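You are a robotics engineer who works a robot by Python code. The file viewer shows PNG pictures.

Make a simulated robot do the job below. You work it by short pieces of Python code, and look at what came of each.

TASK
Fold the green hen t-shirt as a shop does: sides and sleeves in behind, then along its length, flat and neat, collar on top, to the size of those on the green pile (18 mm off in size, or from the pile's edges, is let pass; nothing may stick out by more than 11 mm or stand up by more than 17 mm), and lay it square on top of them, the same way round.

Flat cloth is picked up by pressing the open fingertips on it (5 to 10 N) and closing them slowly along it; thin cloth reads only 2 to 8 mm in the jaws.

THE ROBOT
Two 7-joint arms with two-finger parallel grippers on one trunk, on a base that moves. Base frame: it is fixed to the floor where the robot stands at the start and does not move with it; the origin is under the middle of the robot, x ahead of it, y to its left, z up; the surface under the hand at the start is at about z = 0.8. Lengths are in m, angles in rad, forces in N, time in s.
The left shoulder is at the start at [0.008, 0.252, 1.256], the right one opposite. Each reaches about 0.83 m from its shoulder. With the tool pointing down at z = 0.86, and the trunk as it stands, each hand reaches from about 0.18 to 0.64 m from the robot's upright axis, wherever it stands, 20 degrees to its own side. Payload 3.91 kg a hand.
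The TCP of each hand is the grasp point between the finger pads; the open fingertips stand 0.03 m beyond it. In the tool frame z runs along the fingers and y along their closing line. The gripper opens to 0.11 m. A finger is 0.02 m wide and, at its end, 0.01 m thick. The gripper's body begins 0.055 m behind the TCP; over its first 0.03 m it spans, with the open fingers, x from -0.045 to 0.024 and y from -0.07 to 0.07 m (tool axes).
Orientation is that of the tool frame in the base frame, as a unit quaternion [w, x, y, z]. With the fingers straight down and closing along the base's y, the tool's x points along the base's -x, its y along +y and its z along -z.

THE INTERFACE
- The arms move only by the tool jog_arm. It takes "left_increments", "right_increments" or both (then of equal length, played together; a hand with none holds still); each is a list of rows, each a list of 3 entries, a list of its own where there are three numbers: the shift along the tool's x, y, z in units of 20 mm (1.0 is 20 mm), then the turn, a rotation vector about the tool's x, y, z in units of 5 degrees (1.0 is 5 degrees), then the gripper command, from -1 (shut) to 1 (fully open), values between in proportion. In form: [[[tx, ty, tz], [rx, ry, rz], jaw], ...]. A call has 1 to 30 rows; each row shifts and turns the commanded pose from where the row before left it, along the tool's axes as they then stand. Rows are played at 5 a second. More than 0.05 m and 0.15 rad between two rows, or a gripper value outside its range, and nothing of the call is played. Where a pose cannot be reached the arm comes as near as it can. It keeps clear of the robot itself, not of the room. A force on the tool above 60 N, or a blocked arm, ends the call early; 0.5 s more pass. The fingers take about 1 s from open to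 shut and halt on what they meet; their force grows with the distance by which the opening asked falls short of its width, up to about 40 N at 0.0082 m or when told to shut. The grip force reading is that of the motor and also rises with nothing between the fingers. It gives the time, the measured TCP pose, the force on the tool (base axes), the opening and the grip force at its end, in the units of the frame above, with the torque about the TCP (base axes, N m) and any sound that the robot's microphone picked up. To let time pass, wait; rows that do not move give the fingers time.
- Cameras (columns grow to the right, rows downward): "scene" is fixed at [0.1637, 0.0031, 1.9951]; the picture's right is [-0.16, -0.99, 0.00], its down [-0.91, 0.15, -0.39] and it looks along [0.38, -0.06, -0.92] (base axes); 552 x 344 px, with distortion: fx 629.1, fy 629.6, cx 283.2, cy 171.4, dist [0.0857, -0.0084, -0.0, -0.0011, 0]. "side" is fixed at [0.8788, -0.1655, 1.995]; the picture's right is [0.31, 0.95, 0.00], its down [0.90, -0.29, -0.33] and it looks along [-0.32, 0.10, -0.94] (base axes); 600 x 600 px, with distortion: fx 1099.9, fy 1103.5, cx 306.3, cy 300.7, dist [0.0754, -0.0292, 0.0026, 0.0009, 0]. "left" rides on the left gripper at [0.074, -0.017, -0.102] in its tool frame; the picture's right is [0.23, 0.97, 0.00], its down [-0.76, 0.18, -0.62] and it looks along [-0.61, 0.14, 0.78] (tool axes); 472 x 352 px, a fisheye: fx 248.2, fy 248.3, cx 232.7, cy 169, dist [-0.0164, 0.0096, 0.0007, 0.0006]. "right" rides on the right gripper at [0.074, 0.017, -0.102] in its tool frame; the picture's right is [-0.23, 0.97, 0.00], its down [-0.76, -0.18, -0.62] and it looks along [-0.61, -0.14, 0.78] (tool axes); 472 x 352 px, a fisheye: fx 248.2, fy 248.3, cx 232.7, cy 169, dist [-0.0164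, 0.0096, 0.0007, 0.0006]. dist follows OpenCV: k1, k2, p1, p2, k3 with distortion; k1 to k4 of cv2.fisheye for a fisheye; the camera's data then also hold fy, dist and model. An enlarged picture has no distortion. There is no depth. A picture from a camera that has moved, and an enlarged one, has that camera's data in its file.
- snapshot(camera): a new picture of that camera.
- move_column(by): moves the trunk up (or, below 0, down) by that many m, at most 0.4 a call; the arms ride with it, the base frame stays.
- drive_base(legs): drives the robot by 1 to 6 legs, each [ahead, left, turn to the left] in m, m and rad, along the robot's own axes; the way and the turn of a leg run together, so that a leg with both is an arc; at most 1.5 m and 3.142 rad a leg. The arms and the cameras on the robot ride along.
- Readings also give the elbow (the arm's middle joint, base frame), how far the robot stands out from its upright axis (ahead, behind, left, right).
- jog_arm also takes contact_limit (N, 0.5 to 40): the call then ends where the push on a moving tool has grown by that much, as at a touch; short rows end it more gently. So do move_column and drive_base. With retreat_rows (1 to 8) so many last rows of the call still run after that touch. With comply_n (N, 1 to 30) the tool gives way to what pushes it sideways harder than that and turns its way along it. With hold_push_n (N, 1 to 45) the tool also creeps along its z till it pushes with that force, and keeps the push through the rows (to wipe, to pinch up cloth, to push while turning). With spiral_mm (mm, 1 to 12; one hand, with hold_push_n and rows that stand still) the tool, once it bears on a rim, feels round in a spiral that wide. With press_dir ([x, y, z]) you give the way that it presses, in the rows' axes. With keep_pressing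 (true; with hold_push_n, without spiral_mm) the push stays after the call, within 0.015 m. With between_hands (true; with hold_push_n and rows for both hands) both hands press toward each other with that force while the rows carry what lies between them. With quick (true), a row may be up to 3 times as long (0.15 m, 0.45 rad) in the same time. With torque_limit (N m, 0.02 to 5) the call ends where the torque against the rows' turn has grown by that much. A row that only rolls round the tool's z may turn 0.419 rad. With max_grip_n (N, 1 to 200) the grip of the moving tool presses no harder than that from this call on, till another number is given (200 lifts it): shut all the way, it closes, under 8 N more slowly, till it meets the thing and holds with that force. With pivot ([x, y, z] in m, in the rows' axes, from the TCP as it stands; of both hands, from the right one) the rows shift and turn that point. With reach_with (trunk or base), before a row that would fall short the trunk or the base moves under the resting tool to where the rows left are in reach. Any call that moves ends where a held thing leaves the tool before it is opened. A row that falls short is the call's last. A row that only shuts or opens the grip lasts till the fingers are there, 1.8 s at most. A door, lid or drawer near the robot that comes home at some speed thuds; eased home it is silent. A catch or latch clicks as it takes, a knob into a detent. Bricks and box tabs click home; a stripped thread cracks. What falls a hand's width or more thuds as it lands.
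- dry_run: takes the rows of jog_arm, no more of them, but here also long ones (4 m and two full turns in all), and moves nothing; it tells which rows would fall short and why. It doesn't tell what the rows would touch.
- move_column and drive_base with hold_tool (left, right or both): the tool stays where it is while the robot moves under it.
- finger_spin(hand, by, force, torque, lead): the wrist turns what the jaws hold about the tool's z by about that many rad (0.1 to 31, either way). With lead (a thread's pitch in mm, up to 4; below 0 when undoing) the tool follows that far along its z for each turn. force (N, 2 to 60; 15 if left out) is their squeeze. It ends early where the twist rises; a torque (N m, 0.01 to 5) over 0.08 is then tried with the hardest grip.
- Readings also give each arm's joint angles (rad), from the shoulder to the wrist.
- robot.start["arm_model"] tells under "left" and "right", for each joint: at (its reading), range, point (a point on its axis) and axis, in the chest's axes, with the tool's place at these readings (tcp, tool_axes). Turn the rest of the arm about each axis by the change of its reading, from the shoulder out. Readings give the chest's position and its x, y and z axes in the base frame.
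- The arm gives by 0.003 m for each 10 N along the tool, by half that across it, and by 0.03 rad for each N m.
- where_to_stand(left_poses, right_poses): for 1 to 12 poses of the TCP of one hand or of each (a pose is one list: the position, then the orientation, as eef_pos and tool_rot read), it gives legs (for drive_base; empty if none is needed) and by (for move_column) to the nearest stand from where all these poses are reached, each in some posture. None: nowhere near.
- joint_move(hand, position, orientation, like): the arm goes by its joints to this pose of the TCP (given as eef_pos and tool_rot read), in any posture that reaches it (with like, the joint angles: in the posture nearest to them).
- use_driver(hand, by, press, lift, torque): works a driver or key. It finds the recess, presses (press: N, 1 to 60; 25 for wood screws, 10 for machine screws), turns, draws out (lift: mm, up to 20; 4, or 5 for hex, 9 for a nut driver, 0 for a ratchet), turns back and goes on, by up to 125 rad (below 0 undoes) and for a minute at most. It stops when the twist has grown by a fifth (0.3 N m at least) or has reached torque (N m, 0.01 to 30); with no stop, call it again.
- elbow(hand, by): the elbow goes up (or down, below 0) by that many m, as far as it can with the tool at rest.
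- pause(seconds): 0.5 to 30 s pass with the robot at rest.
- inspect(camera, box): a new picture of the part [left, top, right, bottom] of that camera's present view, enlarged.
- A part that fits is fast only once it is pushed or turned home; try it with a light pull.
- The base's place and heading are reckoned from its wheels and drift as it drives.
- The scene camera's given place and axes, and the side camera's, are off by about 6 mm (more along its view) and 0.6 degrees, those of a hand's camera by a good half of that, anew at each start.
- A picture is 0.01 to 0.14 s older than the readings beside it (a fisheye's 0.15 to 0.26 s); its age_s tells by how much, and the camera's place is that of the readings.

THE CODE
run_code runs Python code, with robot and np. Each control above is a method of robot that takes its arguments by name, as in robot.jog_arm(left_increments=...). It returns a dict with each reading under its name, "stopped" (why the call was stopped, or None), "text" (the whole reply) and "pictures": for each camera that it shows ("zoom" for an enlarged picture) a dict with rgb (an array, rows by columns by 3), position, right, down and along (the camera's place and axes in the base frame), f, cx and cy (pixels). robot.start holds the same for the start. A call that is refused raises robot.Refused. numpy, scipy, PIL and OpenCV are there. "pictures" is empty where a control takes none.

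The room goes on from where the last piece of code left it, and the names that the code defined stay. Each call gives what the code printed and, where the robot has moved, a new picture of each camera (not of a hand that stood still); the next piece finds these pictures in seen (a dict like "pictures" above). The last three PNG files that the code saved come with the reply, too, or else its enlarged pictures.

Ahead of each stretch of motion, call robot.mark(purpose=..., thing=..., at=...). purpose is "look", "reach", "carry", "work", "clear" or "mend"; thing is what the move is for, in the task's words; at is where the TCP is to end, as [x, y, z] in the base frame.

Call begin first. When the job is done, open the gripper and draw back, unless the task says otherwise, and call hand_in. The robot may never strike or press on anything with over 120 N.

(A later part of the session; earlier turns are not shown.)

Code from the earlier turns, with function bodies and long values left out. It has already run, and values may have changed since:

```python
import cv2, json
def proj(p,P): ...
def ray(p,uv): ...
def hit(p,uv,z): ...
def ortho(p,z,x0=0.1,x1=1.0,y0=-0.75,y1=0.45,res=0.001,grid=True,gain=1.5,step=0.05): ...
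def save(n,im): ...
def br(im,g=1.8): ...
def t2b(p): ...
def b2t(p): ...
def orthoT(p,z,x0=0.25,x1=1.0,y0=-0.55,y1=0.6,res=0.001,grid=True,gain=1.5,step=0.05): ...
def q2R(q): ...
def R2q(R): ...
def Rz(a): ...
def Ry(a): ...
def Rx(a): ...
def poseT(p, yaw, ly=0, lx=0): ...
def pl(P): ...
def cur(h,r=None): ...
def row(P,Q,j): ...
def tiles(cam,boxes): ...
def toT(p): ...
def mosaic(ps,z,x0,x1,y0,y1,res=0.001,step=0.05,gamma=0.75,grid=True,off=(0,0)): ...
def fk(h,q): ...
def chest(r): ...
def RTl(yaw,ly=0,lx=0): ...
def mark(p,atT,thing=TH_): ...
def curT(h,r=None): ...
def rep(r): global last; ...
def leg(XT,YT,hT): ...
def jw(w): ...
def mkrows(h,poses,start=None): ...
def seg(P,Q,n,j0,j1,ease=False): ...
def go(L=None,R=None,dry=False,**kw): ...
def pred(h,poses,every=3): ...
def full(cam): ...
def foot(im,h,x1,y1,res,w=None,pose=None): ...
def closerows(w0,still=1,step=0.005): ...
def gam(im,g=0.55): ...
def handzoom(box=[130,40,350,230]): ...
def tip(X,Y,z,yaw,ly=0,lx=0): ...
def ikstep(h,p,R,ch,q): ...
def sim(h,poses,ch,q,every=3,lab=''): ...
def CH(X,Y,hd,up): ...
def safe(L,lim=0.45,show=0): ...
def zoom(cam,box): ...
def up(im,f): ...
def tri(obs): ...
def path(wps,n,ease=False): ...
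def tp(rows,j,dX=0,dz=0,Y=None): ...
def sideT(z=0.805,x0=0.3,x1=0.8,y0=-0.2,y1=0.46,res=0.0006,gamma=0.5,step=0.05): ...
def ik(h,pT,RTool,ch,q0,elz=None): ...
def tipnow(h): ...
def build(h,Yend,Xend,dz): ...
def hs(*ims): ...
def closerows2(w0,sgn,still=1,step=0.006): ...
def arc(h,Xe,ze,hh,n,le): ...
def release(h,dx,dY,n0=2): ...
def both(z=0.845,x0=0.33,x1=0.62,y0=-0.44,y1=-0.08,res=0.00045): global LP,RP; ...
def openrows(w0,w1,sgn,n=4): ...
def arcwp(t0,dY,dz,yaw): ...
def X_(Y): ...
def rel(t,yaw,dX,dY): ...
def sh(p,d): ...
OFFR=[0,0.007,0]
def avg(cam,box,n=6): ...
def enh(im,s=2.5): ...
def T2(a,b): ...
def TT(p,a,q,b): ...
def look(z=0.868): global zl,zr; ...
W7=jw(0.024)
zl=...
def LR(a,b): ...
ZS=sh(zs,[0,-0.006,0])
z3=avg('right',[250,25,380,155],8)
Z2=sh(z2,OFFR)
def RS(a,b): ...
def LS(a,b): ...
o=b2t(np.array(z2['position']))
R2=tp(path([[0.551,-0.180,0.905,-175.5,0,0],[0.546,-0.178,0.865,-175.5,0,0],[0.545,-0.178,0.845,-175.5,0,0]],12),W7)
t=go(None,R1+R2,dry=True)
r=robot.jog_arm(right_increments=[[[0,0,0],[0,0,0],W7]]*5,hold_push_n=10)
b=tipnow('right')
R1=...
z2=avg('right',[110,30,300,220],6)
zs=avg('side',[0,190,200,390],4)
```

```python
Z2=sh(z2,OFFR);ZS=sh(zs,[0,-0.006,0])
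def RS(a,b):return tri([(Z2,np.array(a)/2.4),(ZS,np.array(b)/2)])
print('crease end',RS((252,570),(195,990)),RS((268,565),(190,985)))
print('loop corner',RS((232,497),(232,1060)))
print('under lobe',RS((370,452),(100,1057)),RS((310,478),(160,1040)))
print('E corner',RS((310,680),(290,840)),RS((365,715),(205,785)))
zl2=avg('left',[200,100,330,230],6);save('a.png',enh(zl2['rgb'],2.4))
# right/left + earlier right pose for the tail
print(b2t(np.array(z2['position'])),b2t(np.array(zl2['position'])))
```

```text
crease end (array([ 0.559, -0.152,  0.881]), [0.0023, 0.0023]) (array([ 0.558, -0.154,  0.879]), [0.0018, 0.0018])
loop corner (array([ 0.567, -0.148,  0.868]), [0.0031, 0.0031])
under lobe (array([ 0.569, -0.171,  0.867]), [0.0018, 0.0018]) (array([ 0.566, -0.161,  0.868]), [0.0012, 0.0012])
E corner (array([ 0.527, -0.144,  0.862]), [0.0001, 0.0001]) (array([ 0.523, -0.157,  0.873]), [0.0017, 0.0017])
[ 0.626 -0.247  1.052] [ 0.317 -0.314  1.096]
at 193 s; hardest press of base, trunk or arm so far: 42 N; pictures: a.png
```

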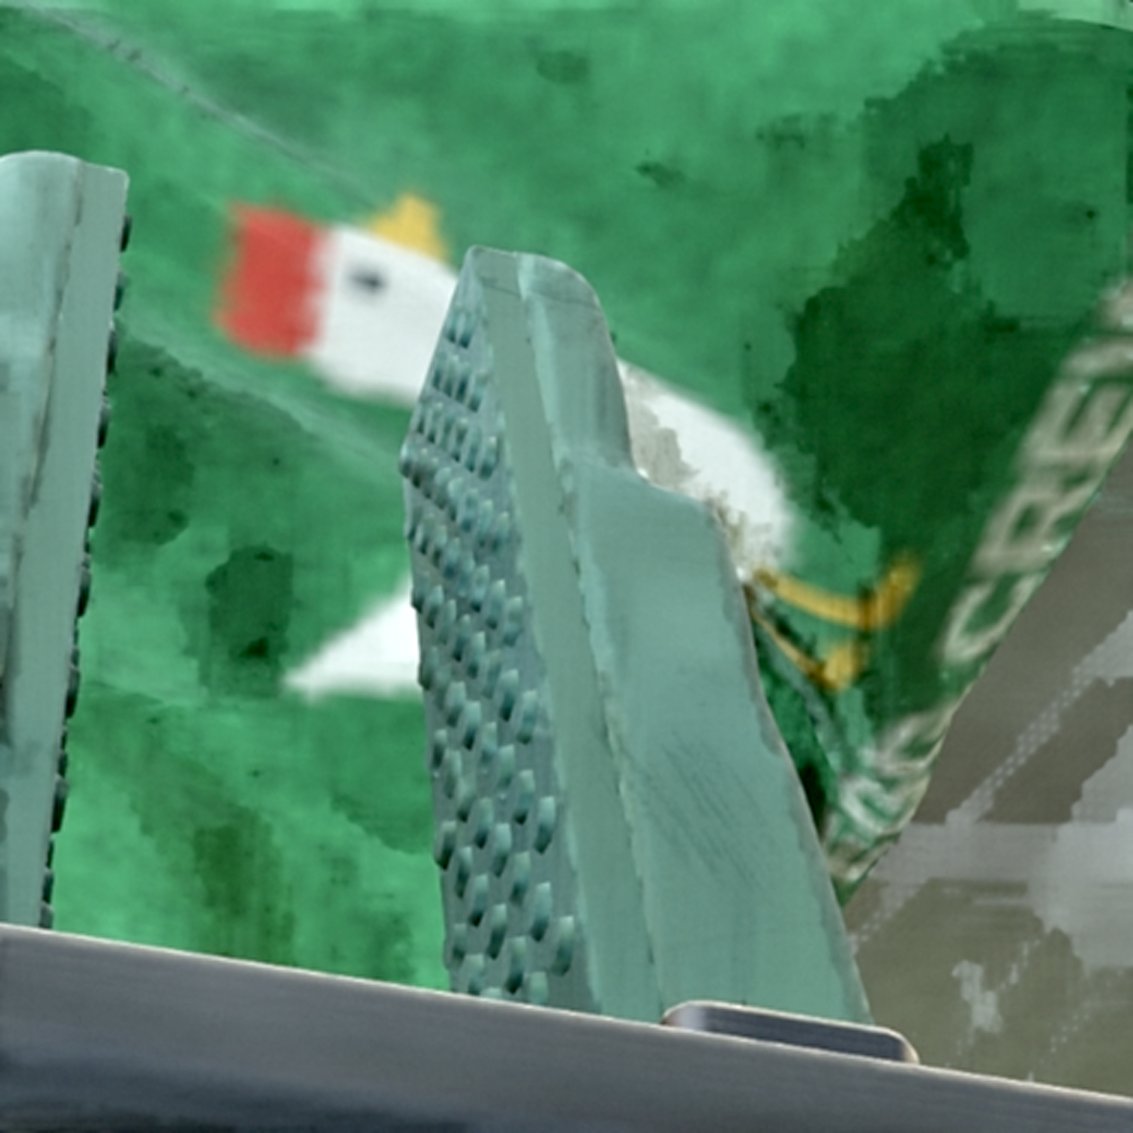

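```python
def orth(ps,z,x0,x1,y0,y1,res):
    xs=np.arange(x1,x0,-res);ys=np.arange(y1,y0,-res)
    X,Y=np.meshgrid(xs,ys,indexing='ij');Pt=np.stack([X,Y,np.full_like(X,z)],-1)
    acc=np.zeros(X.shape+(3,));W=np.zeros(X.shape)
    for p in ps:
        uv=proj(toT(p),Pt).astype(np.float32);h,w=p['rgb'].shape[:2]
        m=np.clip(np.minimum(np.minimum(uv[...,0],w-1-uv[...,0]),np.minimum(uv[...,1],h-1-uv[...,1])),0,40)
        acc+=cv2.remap(p['rgb'].astype(np.float32),uv[...,0],uv[...,1],cv2.INTER_LINEAR)*m[...,None];W+=m
    return (acc/np.maximum(W,1e-6)[...,None]).astype(np.float32),W>0
def feat(im,valid):
    g=np.log(im[...,1]+4);green=(im[...,1]>1.35*im[...,0])&valid
    green=cv2.erode(green.astype(np.uint8),np.ones((3,3))).astype(np.float32)
    bl=lambda a,s:cv2.GaussianBlur(a*green,(0,0),s)/(cv2.GaussianBlur(green,(0,0),s)+1e-4)
    return (bl(g,0.8)-bl(g,4))*green,green
def sweep(A,B,x0=0.36,x1=0.60,y0=-0.39,y1=-0.13,res=0.001,zs_=np.arange(0.845,0.91,0.0015),s=6):
    sc=[]
    for z in zs_:
        fa,ma=feat(*orth(A,z,x0,x1,y0,y1,res));fb,mb=feat(*orth(B,z,x0,x1,y0,y1,res));m=ma*mb
        G=lambda a:cv2.GaussianBlur(a*m,(0,0),s)
        c=G(fa*fb)/np.sqrt(G(fa*fa)*G(fb*fb)+1e-12);sc.append(np.where(cv2.GaussianBlur(m,(0,0),s)>0.5,c,-1))
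    sc=np.array(sc);return zs_[sc.argmax(0)],sc.max(0)
def showh(H,C,base,x1=0.60,y1=-0.13,res=0.001,thr=0.55,k=4):
    col=cv2.applyColorMap((np.clip((H-0.85)/0.05,0,1)*255).astype(np.uint8),cv2.COLORMAP_JET)[...,::-1]
    g=np.repeat((np.clip(base[...,1]/np.percentile(base[...,1],95),0,1)*160).astype(np.uint8)[...,None],3,2)
    im=cv2.resize(np.where((C>thr)[...,None],col,g),None,fx=k,fy=k,interpolation=cv2.INTER_NEAREST)
    for i in range(10,H.shape[0],15):
        for j in range(10,H.shape[1],15):
            if C[i,j]>thr:cv2.putText(im,str(int(round(H[i,j]*1000))),(j*k-15,i*k+4),0,0.45,(0,0,0),1)
    for i in range(0,H.shape[0],20):cv2.putText(im,f'{x1-i*res:.2f}',(0,i*k+4),0,0.4,(255,255,255),1)
    for j in range(0,H.shape[1],20):cv2.putText(im,f'{y1-j*res:.2f}',(j*k-15,12),0,0.4,(255,255,255),1)
    return im
LP=[avg('left',b,6) for b in ([125,35,255,165],[225,50,365,190],[125,100,255,230],[220,110,350,240])]
RP=[sh(avg('right',b,10),OFFR) for b in ([125,40,265,180],[240,30,400,190],[140,110,270,240],[260,100,400,240])]
H,C=sweep(LP,RP);base,_=orth(RP,0.872,0.36,0.60,-0.39,-0.13,0.001)
save('a.png',showh(H,C,base))
```

```text
at 193 s; hardest press of base, trunk or arm so far: 42 N; pictures: a.png
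```

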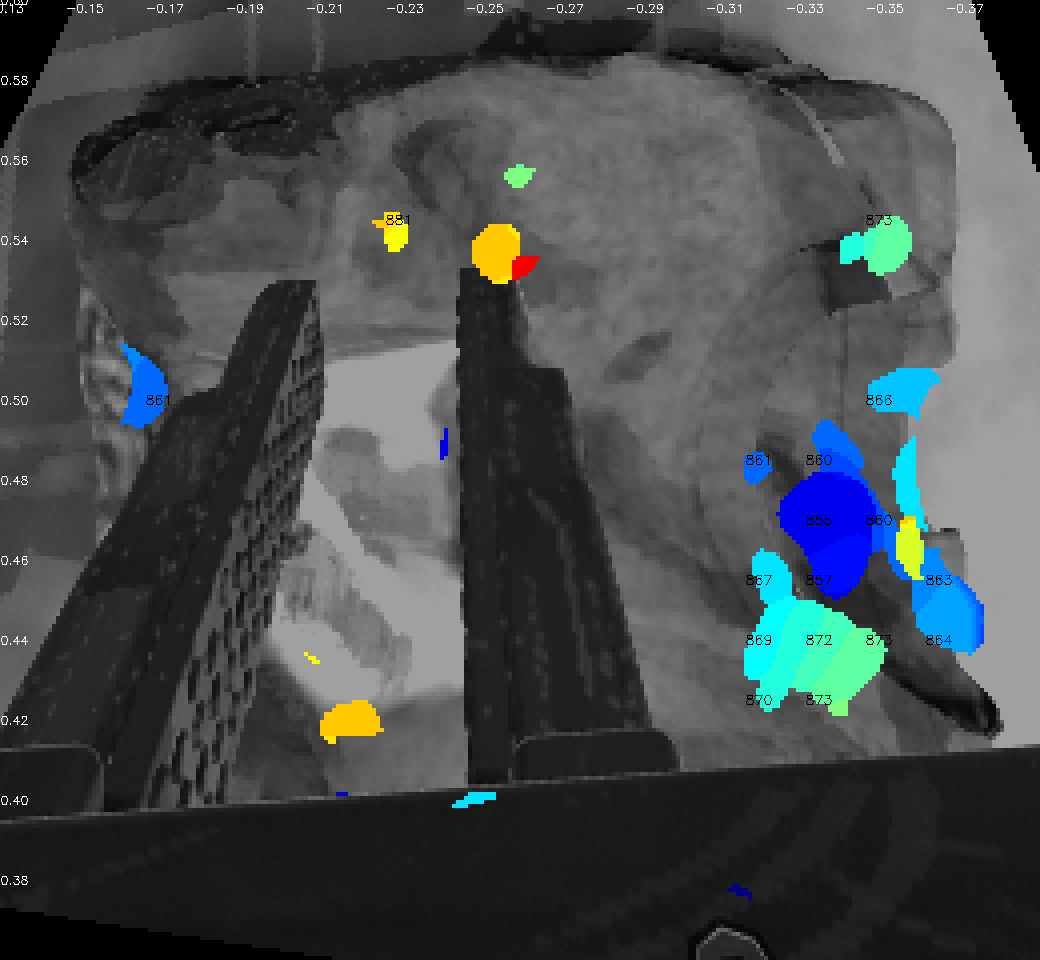

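```python
b=tipnow('right');W8=jw(0.04)
Rp=path([[*b,-175.5,0,0],[0.59,-0.255,0.912,-175.5,0,0],[0.606,-0.265,0.875,-175.5,0,0],[0.603,-0.266,0.847,-175.5,0,0]],9,True)
R1=[(*tip(*r_),j) for r_,j in zip(Rp,list(np.linspace(W7,W8,5))+[W8]*4)]
R2=tp(path([[0.603,-0.266,0.847,-175.5,0,0],[0.59,-0.267,0.847,-175.5,0,0],[0.577,-0.268,0.847,-175.5,0,0]],8),W8)
t=go(None,R1+R2,dry=True)
if t.startswith('every'):
    mark('work',R2[-1][0]);go(None,R1+R2)
    print(tipnow('right'))
    zr=avg('right',[60,10,400,300],4);save('a.png',enh(zr['rgb'],2.4))
    save('c.png',both(z=0.865))
```

```text
DRY: every row is in reach
t 196.8 stopped None
left T [ 0.389 -0.29   0.995] z [-0.002  0.002 -1.   ] x [-1.   -0.08  0.  ] F [0.3 0.2 0.3] w 0.0244 0.0 elb [0.473 0.006 1.19 ] q [ 1.52 -0.01 -1.65  1.97  1.36 -1.58  2.02]
right T [ 0.577 -0.269  0.878] z [ 0.003 -0.003 -1.   ] x [1.   0.08 0.  ] F [ 0.5  0.1 -0.5] w 0.0403 0.1 elb [ 0.476 -0.55   1.14 ] q [ 1.35  0.35 -1.66  1.57 -1.92  1.37  1.24]
base T [ 0.152 -0.23 ] 2.5 chest [ 0.139 -0.228  1.259] pitch 7.8 [0.52, 0.28, 0.31, 0.4]
[ 0.577 -0.269  0.848]
at 197 s; hardest press of base, trunk or arm so far: 42 N; pictures: scene, right, side, a.png, c.png
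```

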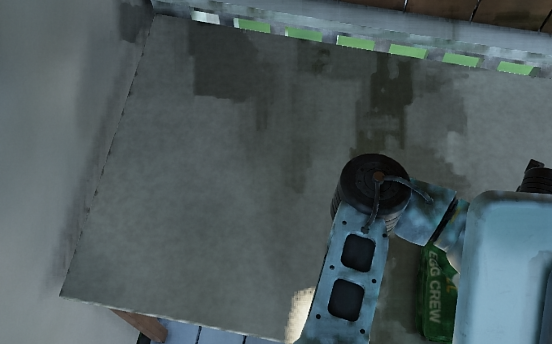

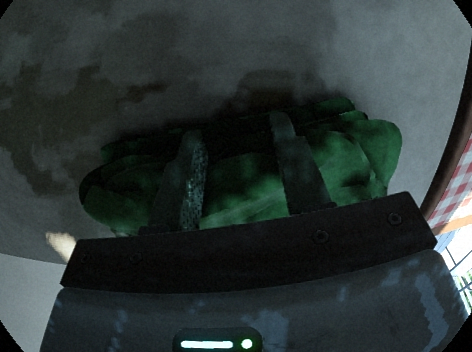

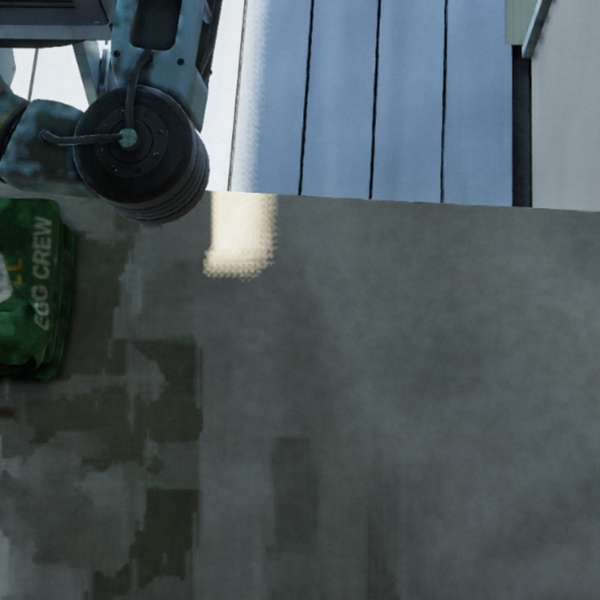

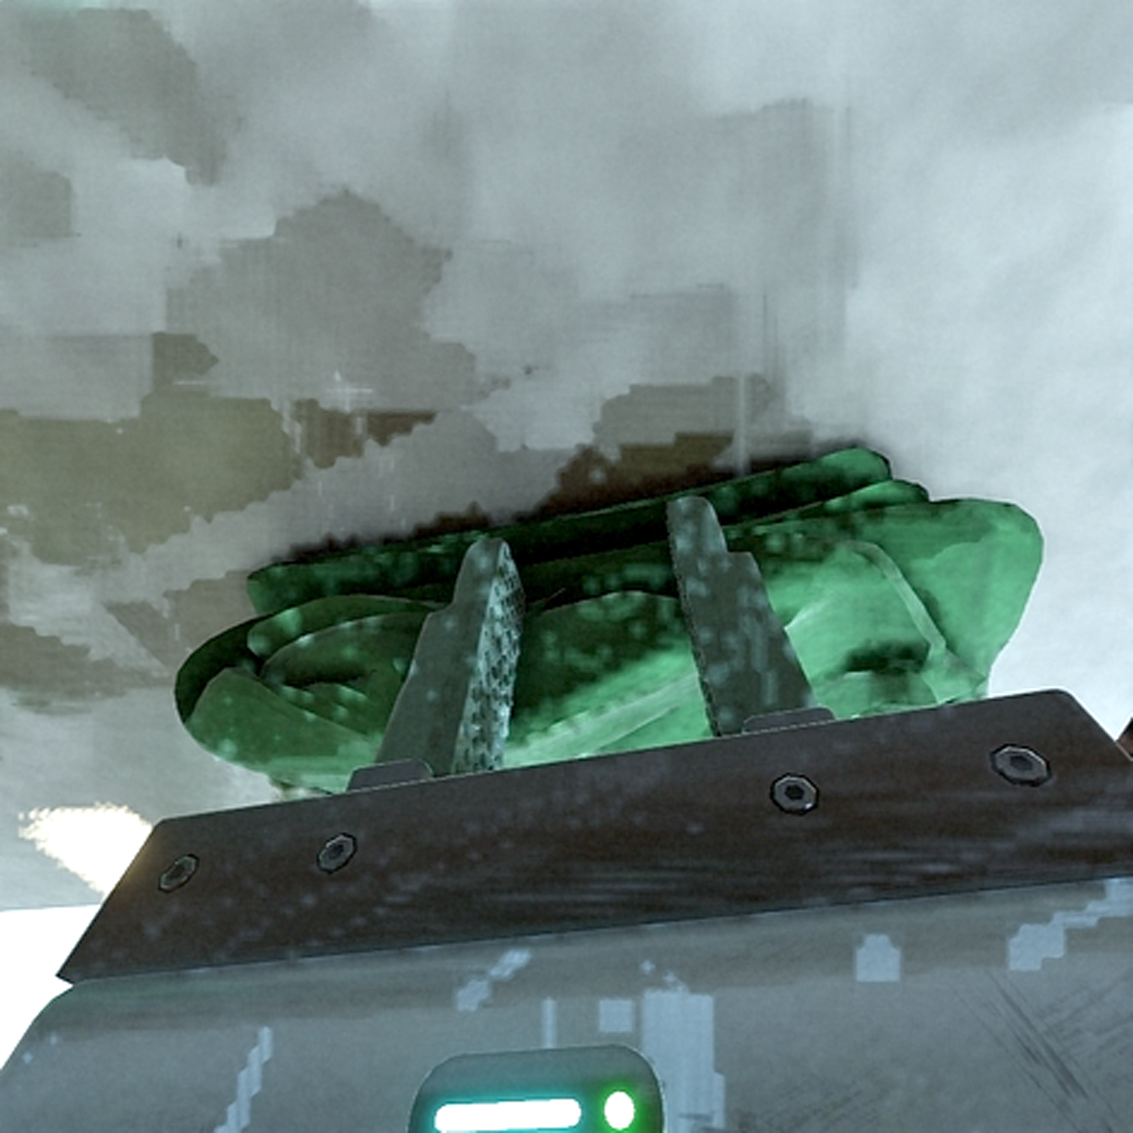

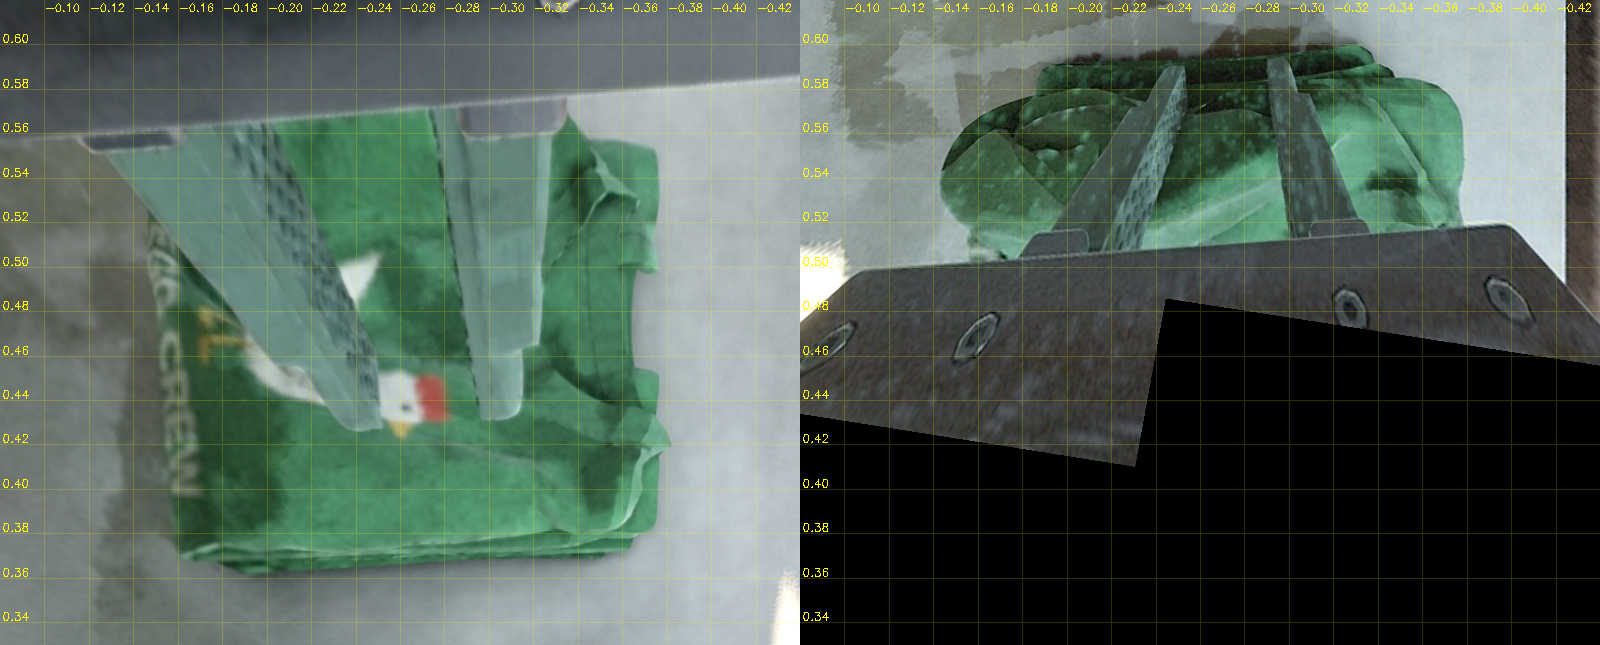

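```python
b=tipnow('right')
R1=tp(path([[*b,-175.5,0,0],[0.592,-0.268,0.862,-175.5,0,0],[0.59,-0.262,0.905,-175.5,0,0],[0.56,-0.25,0.93,-175.5,0,0]],9,True),W8)
mark('work',R1[-1][0]);go(None,R1)
zr=avg('right',[100,20,400,260],6);save('a.png',enh(zr['rgb'],2.4))
save('c.png',both(z=0.865))
LP=[avg('left',b,6) for b in ([125,35,255,165],[225,50,365,190],[125,100,255,230],[220,110,350,240])]
RP=[sh(avg('right',b,10),OFFR) for b in ([115,40,255,180],[230,30,390,190],[140,110,270,240],[250,100,390,240])]
H,C=sweep(LP,RP);base,_=orth(RP,0.872,0.36,0.60,-0.39,-0.13,0.001)
save('b.png',showh(H,C,base,thr=0.45))
```

```text
t 199.3 stopped None
left T [ 0.389 -0.29   0.995] z [-0.002  0.002 -1.   ] x [-1.   -0.08  0.  ] F [ 0.4 -0.2  0. ] w 0.0244 0.0 elb [0.473 0.006 1.19 ] q [ 1.52 -0.01 -1.65  1.97  1.36 -1.58  2.02]
right T [ 0.56 -0.25  0.96] z [ 0.003 -0.003 -1.   ] x [1.   0.08 0.  ] F [ 0.3  0.3 -0.6] w 0.0403 0.0 elb [ 0.489 -0.548  1.18 ] q [ 1.48  0.35 -1.6   1.72 -1.81  1.5   1.35]
base T [ 0.152 -0.23 ] 2.5 chest [ 0.139 -0.228  1.259] pitch 7.8 [0.5, 0.28, 0.31, 0.39]
at 199 s; hardest press of base, trunk or arm so far: 42 N; pictures: scene, right, side, a.png, c.png, b.png
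```

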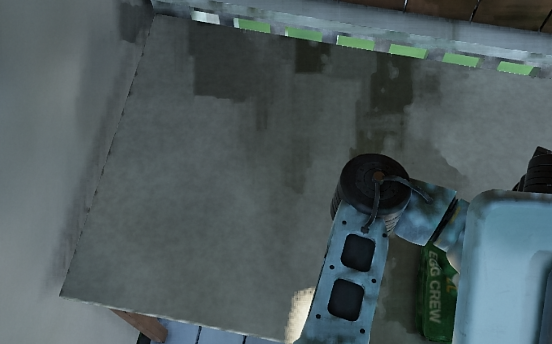

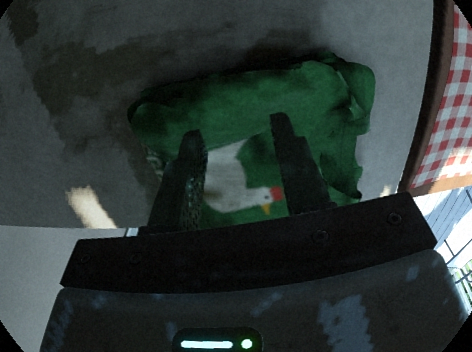

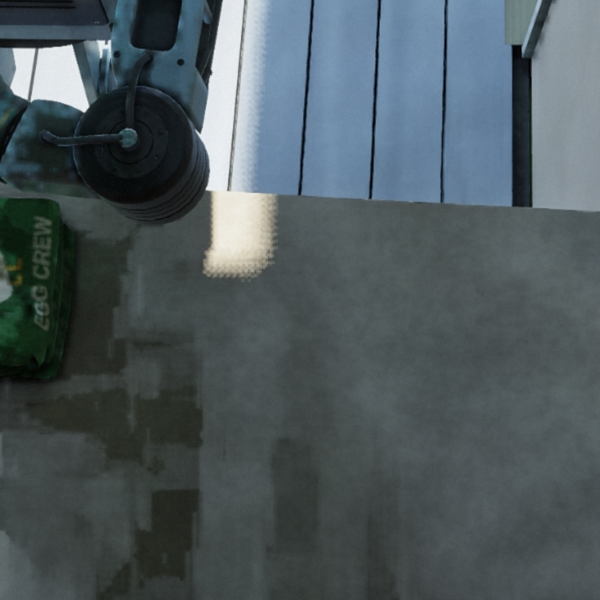

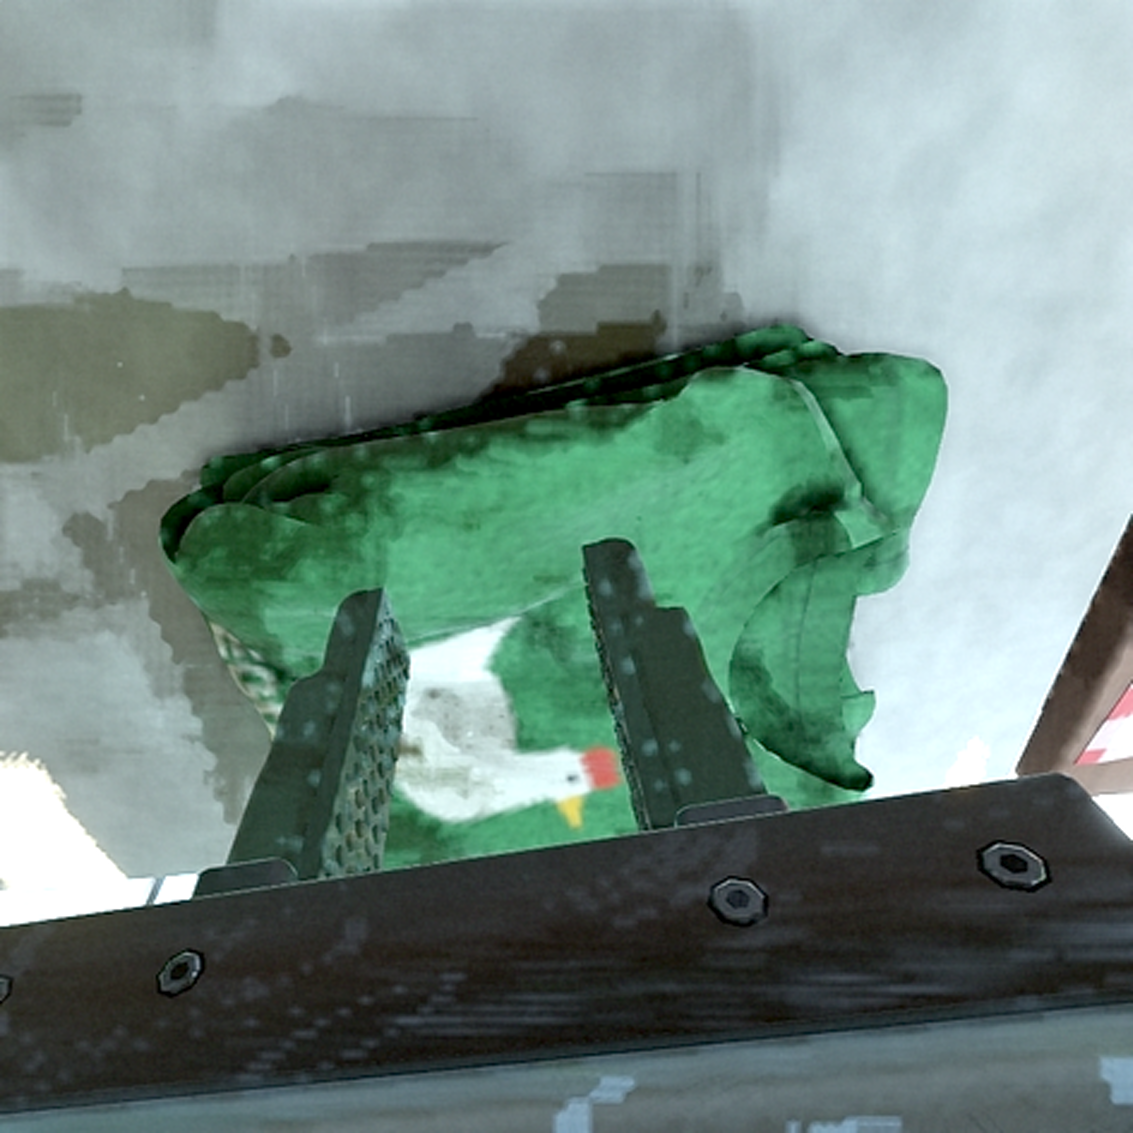

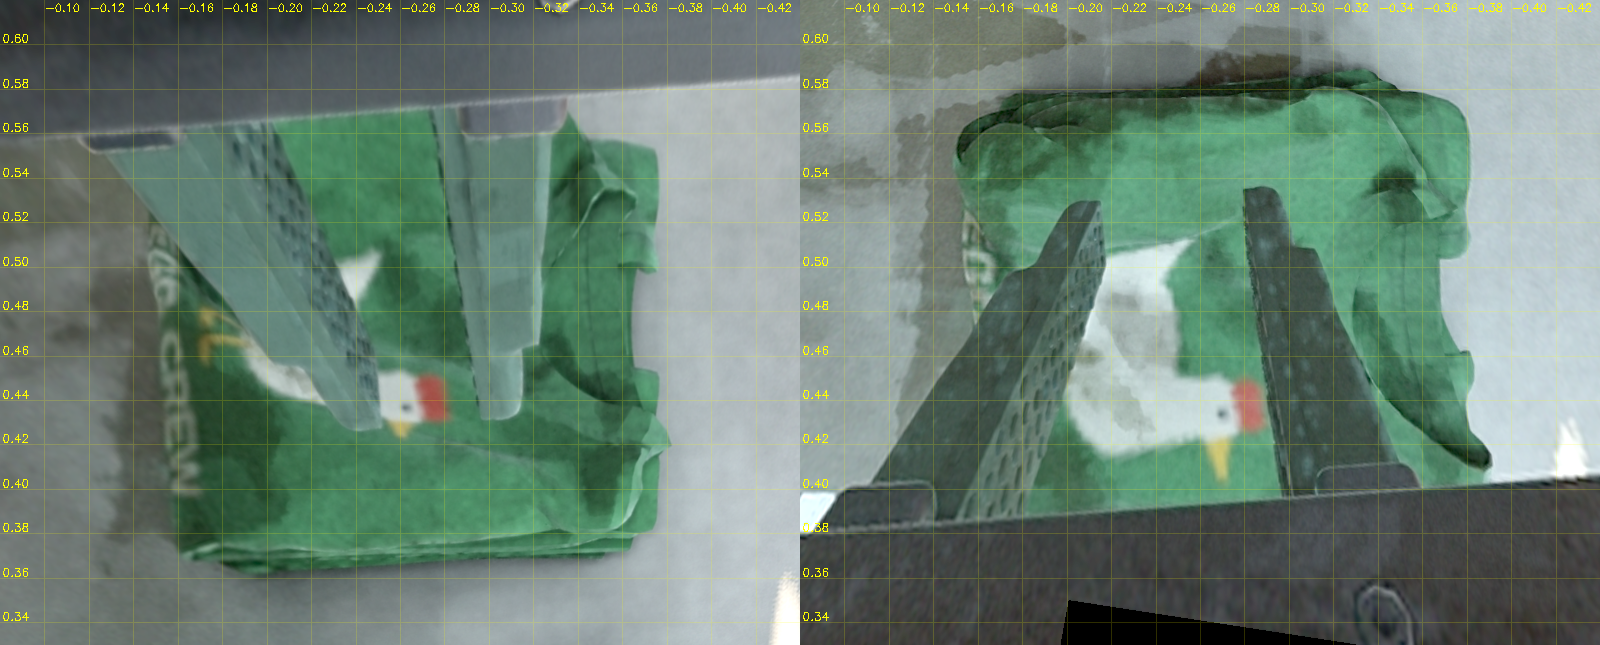

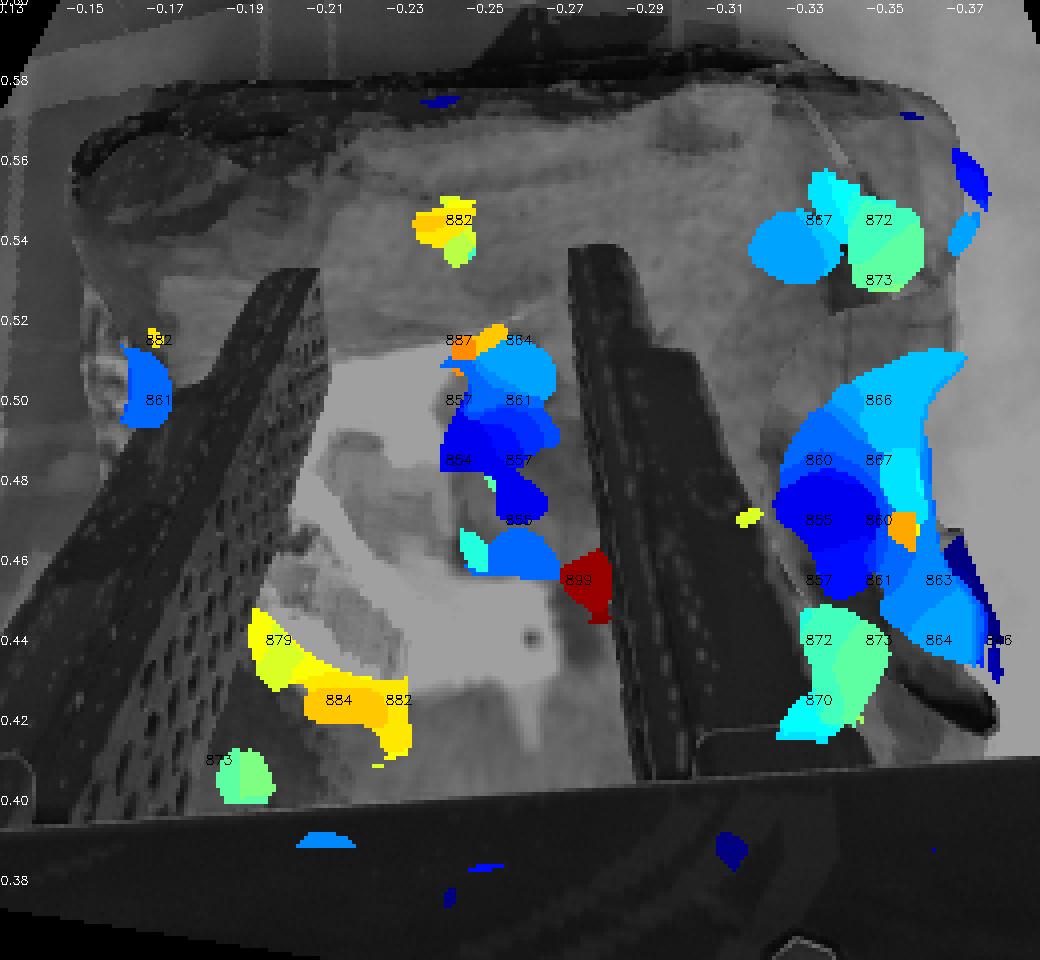

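```python
def pat(XL,YL,XR,YR,zhl=0.90,zhr=0.90,first=False,F=10,wl=None,wr=None,lyl=-4,lyr=4,dx=-0.003):
    wl=W8 if wl is None else wl;wr=W8 if wr is None else wr
    a=tipnow('left');b=tipnow('right');n=10 if first else 8
    def pp(p,X,Y,zh,zl_,yaw,ly,ly0):
        if p[2]<0.885: w=[[*p,yaw,ly0,0],[p[0]*0.85+X*0.15,p[1]*0.85+Y*0.15,zh-0.006,yaw,ly,0],[p[0]*0.15+X*0.85,p[1]*0.15+Y*0.85,zh-0.004,yaw,ly,0],[X+dx,Y,zl_,yaw,ly,0]]
        else: w=[[*p,yaw,ly0,0],[X,Y,zh,yaw,ly,0],[X+dx,Y,zl_,yaw,ly,0]]
        return path(w,n,True)
    l0=0 if first else lyl;r0=0 if first else lyr
    L=tp(pp(a,XL,YL,zhl,0.865,4.5,lyl,l0),wl);R=tp(pp(b,XR,YR,zhr,0.861,-175.5,lyr,r0),wr)
    t=go(L,R,dry=True)
    if not t.startswith('every'):return False
    mark('work',L[-1][0]);go(L,R)
    r=robot.jog_arm(left_increments=[[[0,0,0],[0,0,0],wl]]*7,right_increments=[[[0,0,0],[0,0,0],wr]]*7,hold_push_n=F);rep(r)
    print(tipnow('left'),tipnow('right'));return True
pat(0.427,-0.205,0.533,-0.212,first=True)
zl=avg('left',[100,20,400,280],3);zr=avg('right',[80,20,380,280],4)
save('a.png',hs(enh(zl['rgb'],2),enh(zr['rgb'],2)))
```

```text
DRY: every row is in reach
t 201.6 stopped None
left T [ 0.422 -0.205  0.895] z [ 0.074  0.    -0.997] x [-0.99 -0.08 -0.07] F [ 0.6 -0.2  1. ] w 0.0404 0.1 elb [0.456 0.093 1.148] q [ 1.41  0.25 -1.85  2.04  1.07 -1.42  1.91]
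right T [ 0.532 -0.212  0.892] z [-0.072  0.002 -0.997] x [ 0.99  0.08 -0.07] F [0.2 0.1 0.5] w 0.0403 0.0 elb [ 0.482 -0.509  1.138] q [ 1.36  0.22 -1.66  1.59 -1.85  1.42  1.36]
base T [ 0.152 -0.23 ] 2.5 chest [ 0.139 -0.228  1.259] pitch 7.8 [0.49, 0.28, 0.37, 0.36]
t 203.4 stopped None
left T [ 0.422 -0.205  0.885] z [ 0.074 -0.002 -0.997] x [-0.99 -0.08 -0.07] F [0.6 1.5 7.9] w 0.0402 0.0 elb [0.453 0.093 1.143] q [ 1.39  0.25 -1.86  2.01  1.05 -1.4   1.9 ]
right T [ 0.531 -0.211  0.881] z [-0.072  0.008 -0.997] x [ 0.99  0.08 -0.07] F [ 0.6 -1.5  8.9] w 0.0401 0.0 elb [ 0.48  -0.508  1.133] q [ 1.34  0.22 -1.66  1.57 -1.87  1.4   1.35]
base T [ 0.152 -0.23 ] 2.5 chest [ 0.138 -0.228  1.259] pitch 7.7 [0.49, 0.28, 0.37, 0.36]
[ 0.425 -0.205  0.855] [ 0.529 -0.211  0.851]
at 205 s; hardest press of base, trunk or arm so far: 42 N; pictures: scene, right, left, side, a.png
```

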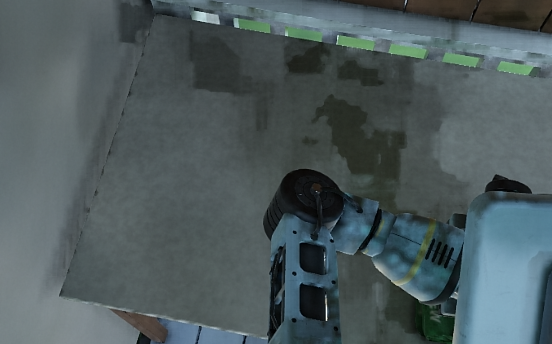

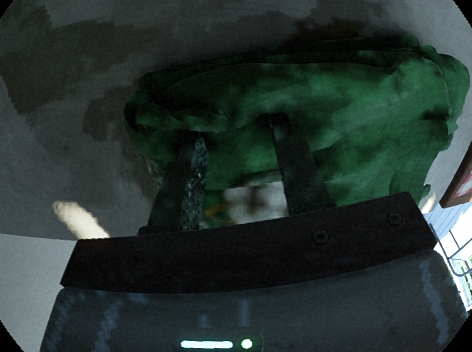

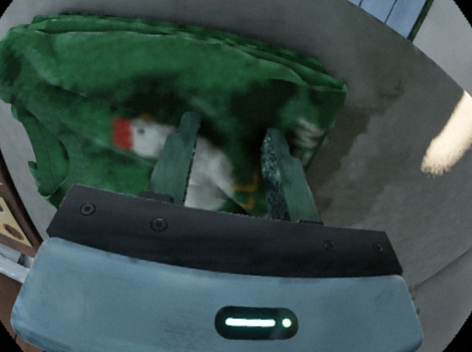

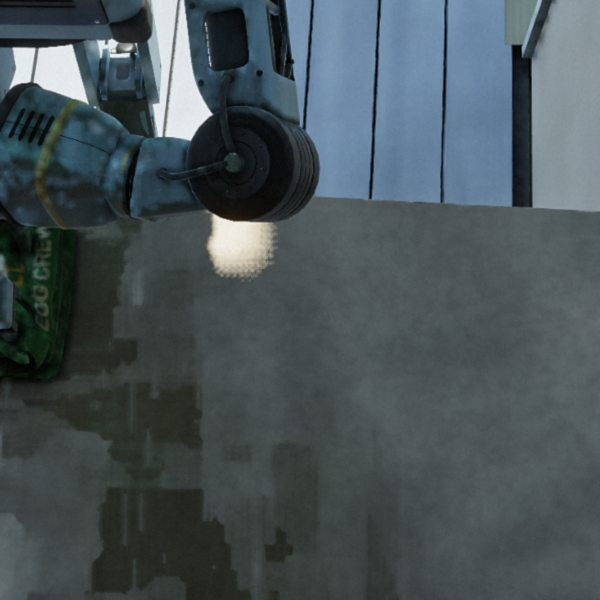

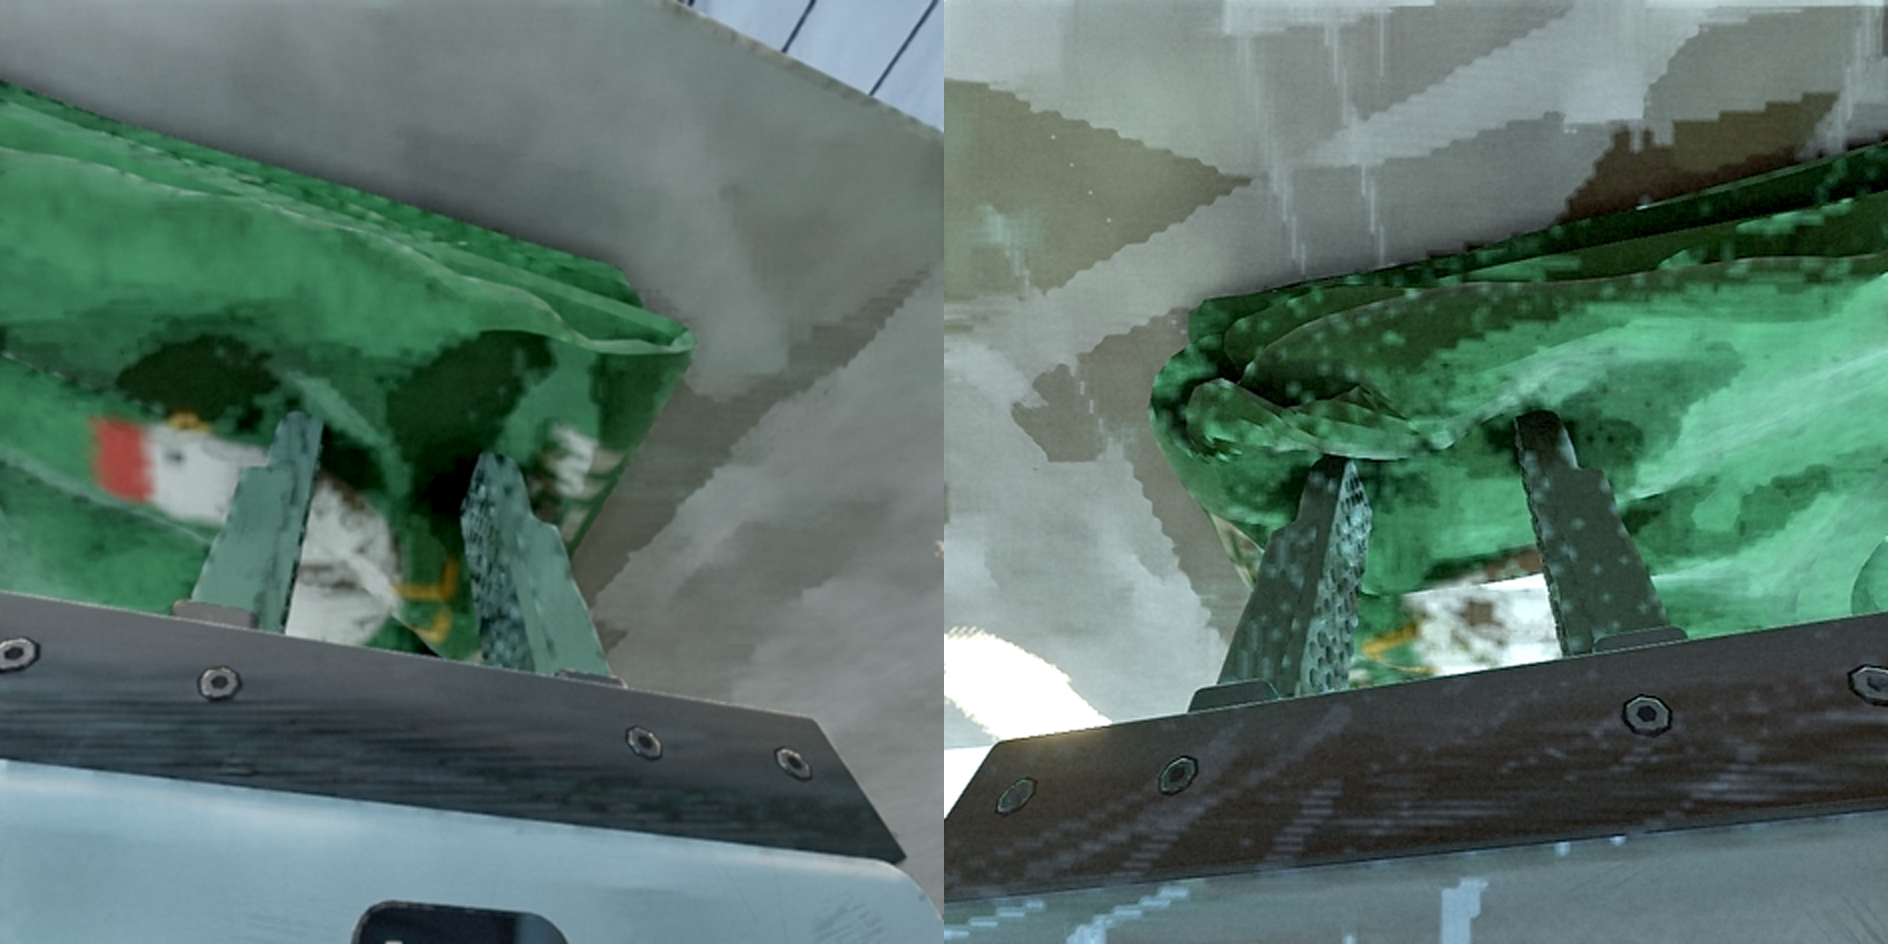

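```python
a=tipnow('left');b=tipnow('right')
L=tp(path([[*a,4.5,-4,0],[a[0],a[1]-0.002,0.905,4.5,-4,0],[0.41,-0.225,0.945,4.5,-2,0],[0.395,-0.245,0.96,4.5,0,0]],10,True),W8)
R=tp(path([[*b,-175.5,4,0],[b[0],b[1]-0.002,0.90,-175.5,4,0],[0.542,-0.225,0.94,-175.5,2,0],[0.552,-0.24,0.955,-175.5,0,0]],10,True),W8)
mark('work',L[-1][0]);go(L,R)
def survey(thr=0.45):
    global LP,RP,H,C,zl,zr
    zl=avg('left',[120,20,380,280],3);zr=avg('right',[100,20,380,280],5)
    save('a.png',hs(enh(zl['rgb'],2),enh(zr['rgb'],2)))
    save('c.png',both(z=0.868))
    LP=[avg('left',b,6) for b in ([115,35,245,165],[205,45,345,185],[115,100,245,230],[200,100,330,230])]
    RP=[sh(avg('right',b,10),OFFR) for b in ([130,35,270,175],[235,25,385,175],[140,105,270,235],[245,100,380,235])]
    H,C=sweep(LP,RP);base,_=orth(RP,0.872,0.36,0.60,-0.39,-0.13,0.001)
    save('b.png',showh(H,C,base,thr=thr))
survey()
```

```text
t 208.4 stopped None
left T [ 0.395 -0.245  0.988] z [ 0.    -0.002 -1.   ] x [-1.   -0.08 -0.  ] F [ 0.4 -0.   0.1] w 0.0404 0.1 elb [0.472 0.055 1.185] q [ 1.51  0.13 -1.66  2.08  1.33 -1.57  2.  ]
right T [ 0.552 -0.24   0.982] z [-0.002 -0.002 -1.   ] x [ 1.    0.08 -0.  ] F [ 0.2  0.3 -0.2] w 0.0403 0.1 elb [ 0.492 -0.542  1.187] q [ 1.5   0.33 -1.57  1.74 -1.78  1.54  1.39]
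base T [ 0.152 -0.23 ] 2.5 chest [ 0.139 -0.228  1.259] pitch 7.7 [0.5, 0.28, 0.33, 0.38]
at 208 s; hardest press of base, trunk or arm so far: 42 N; pictures: scene, right, left, side, a.png, c.png, b.png
```

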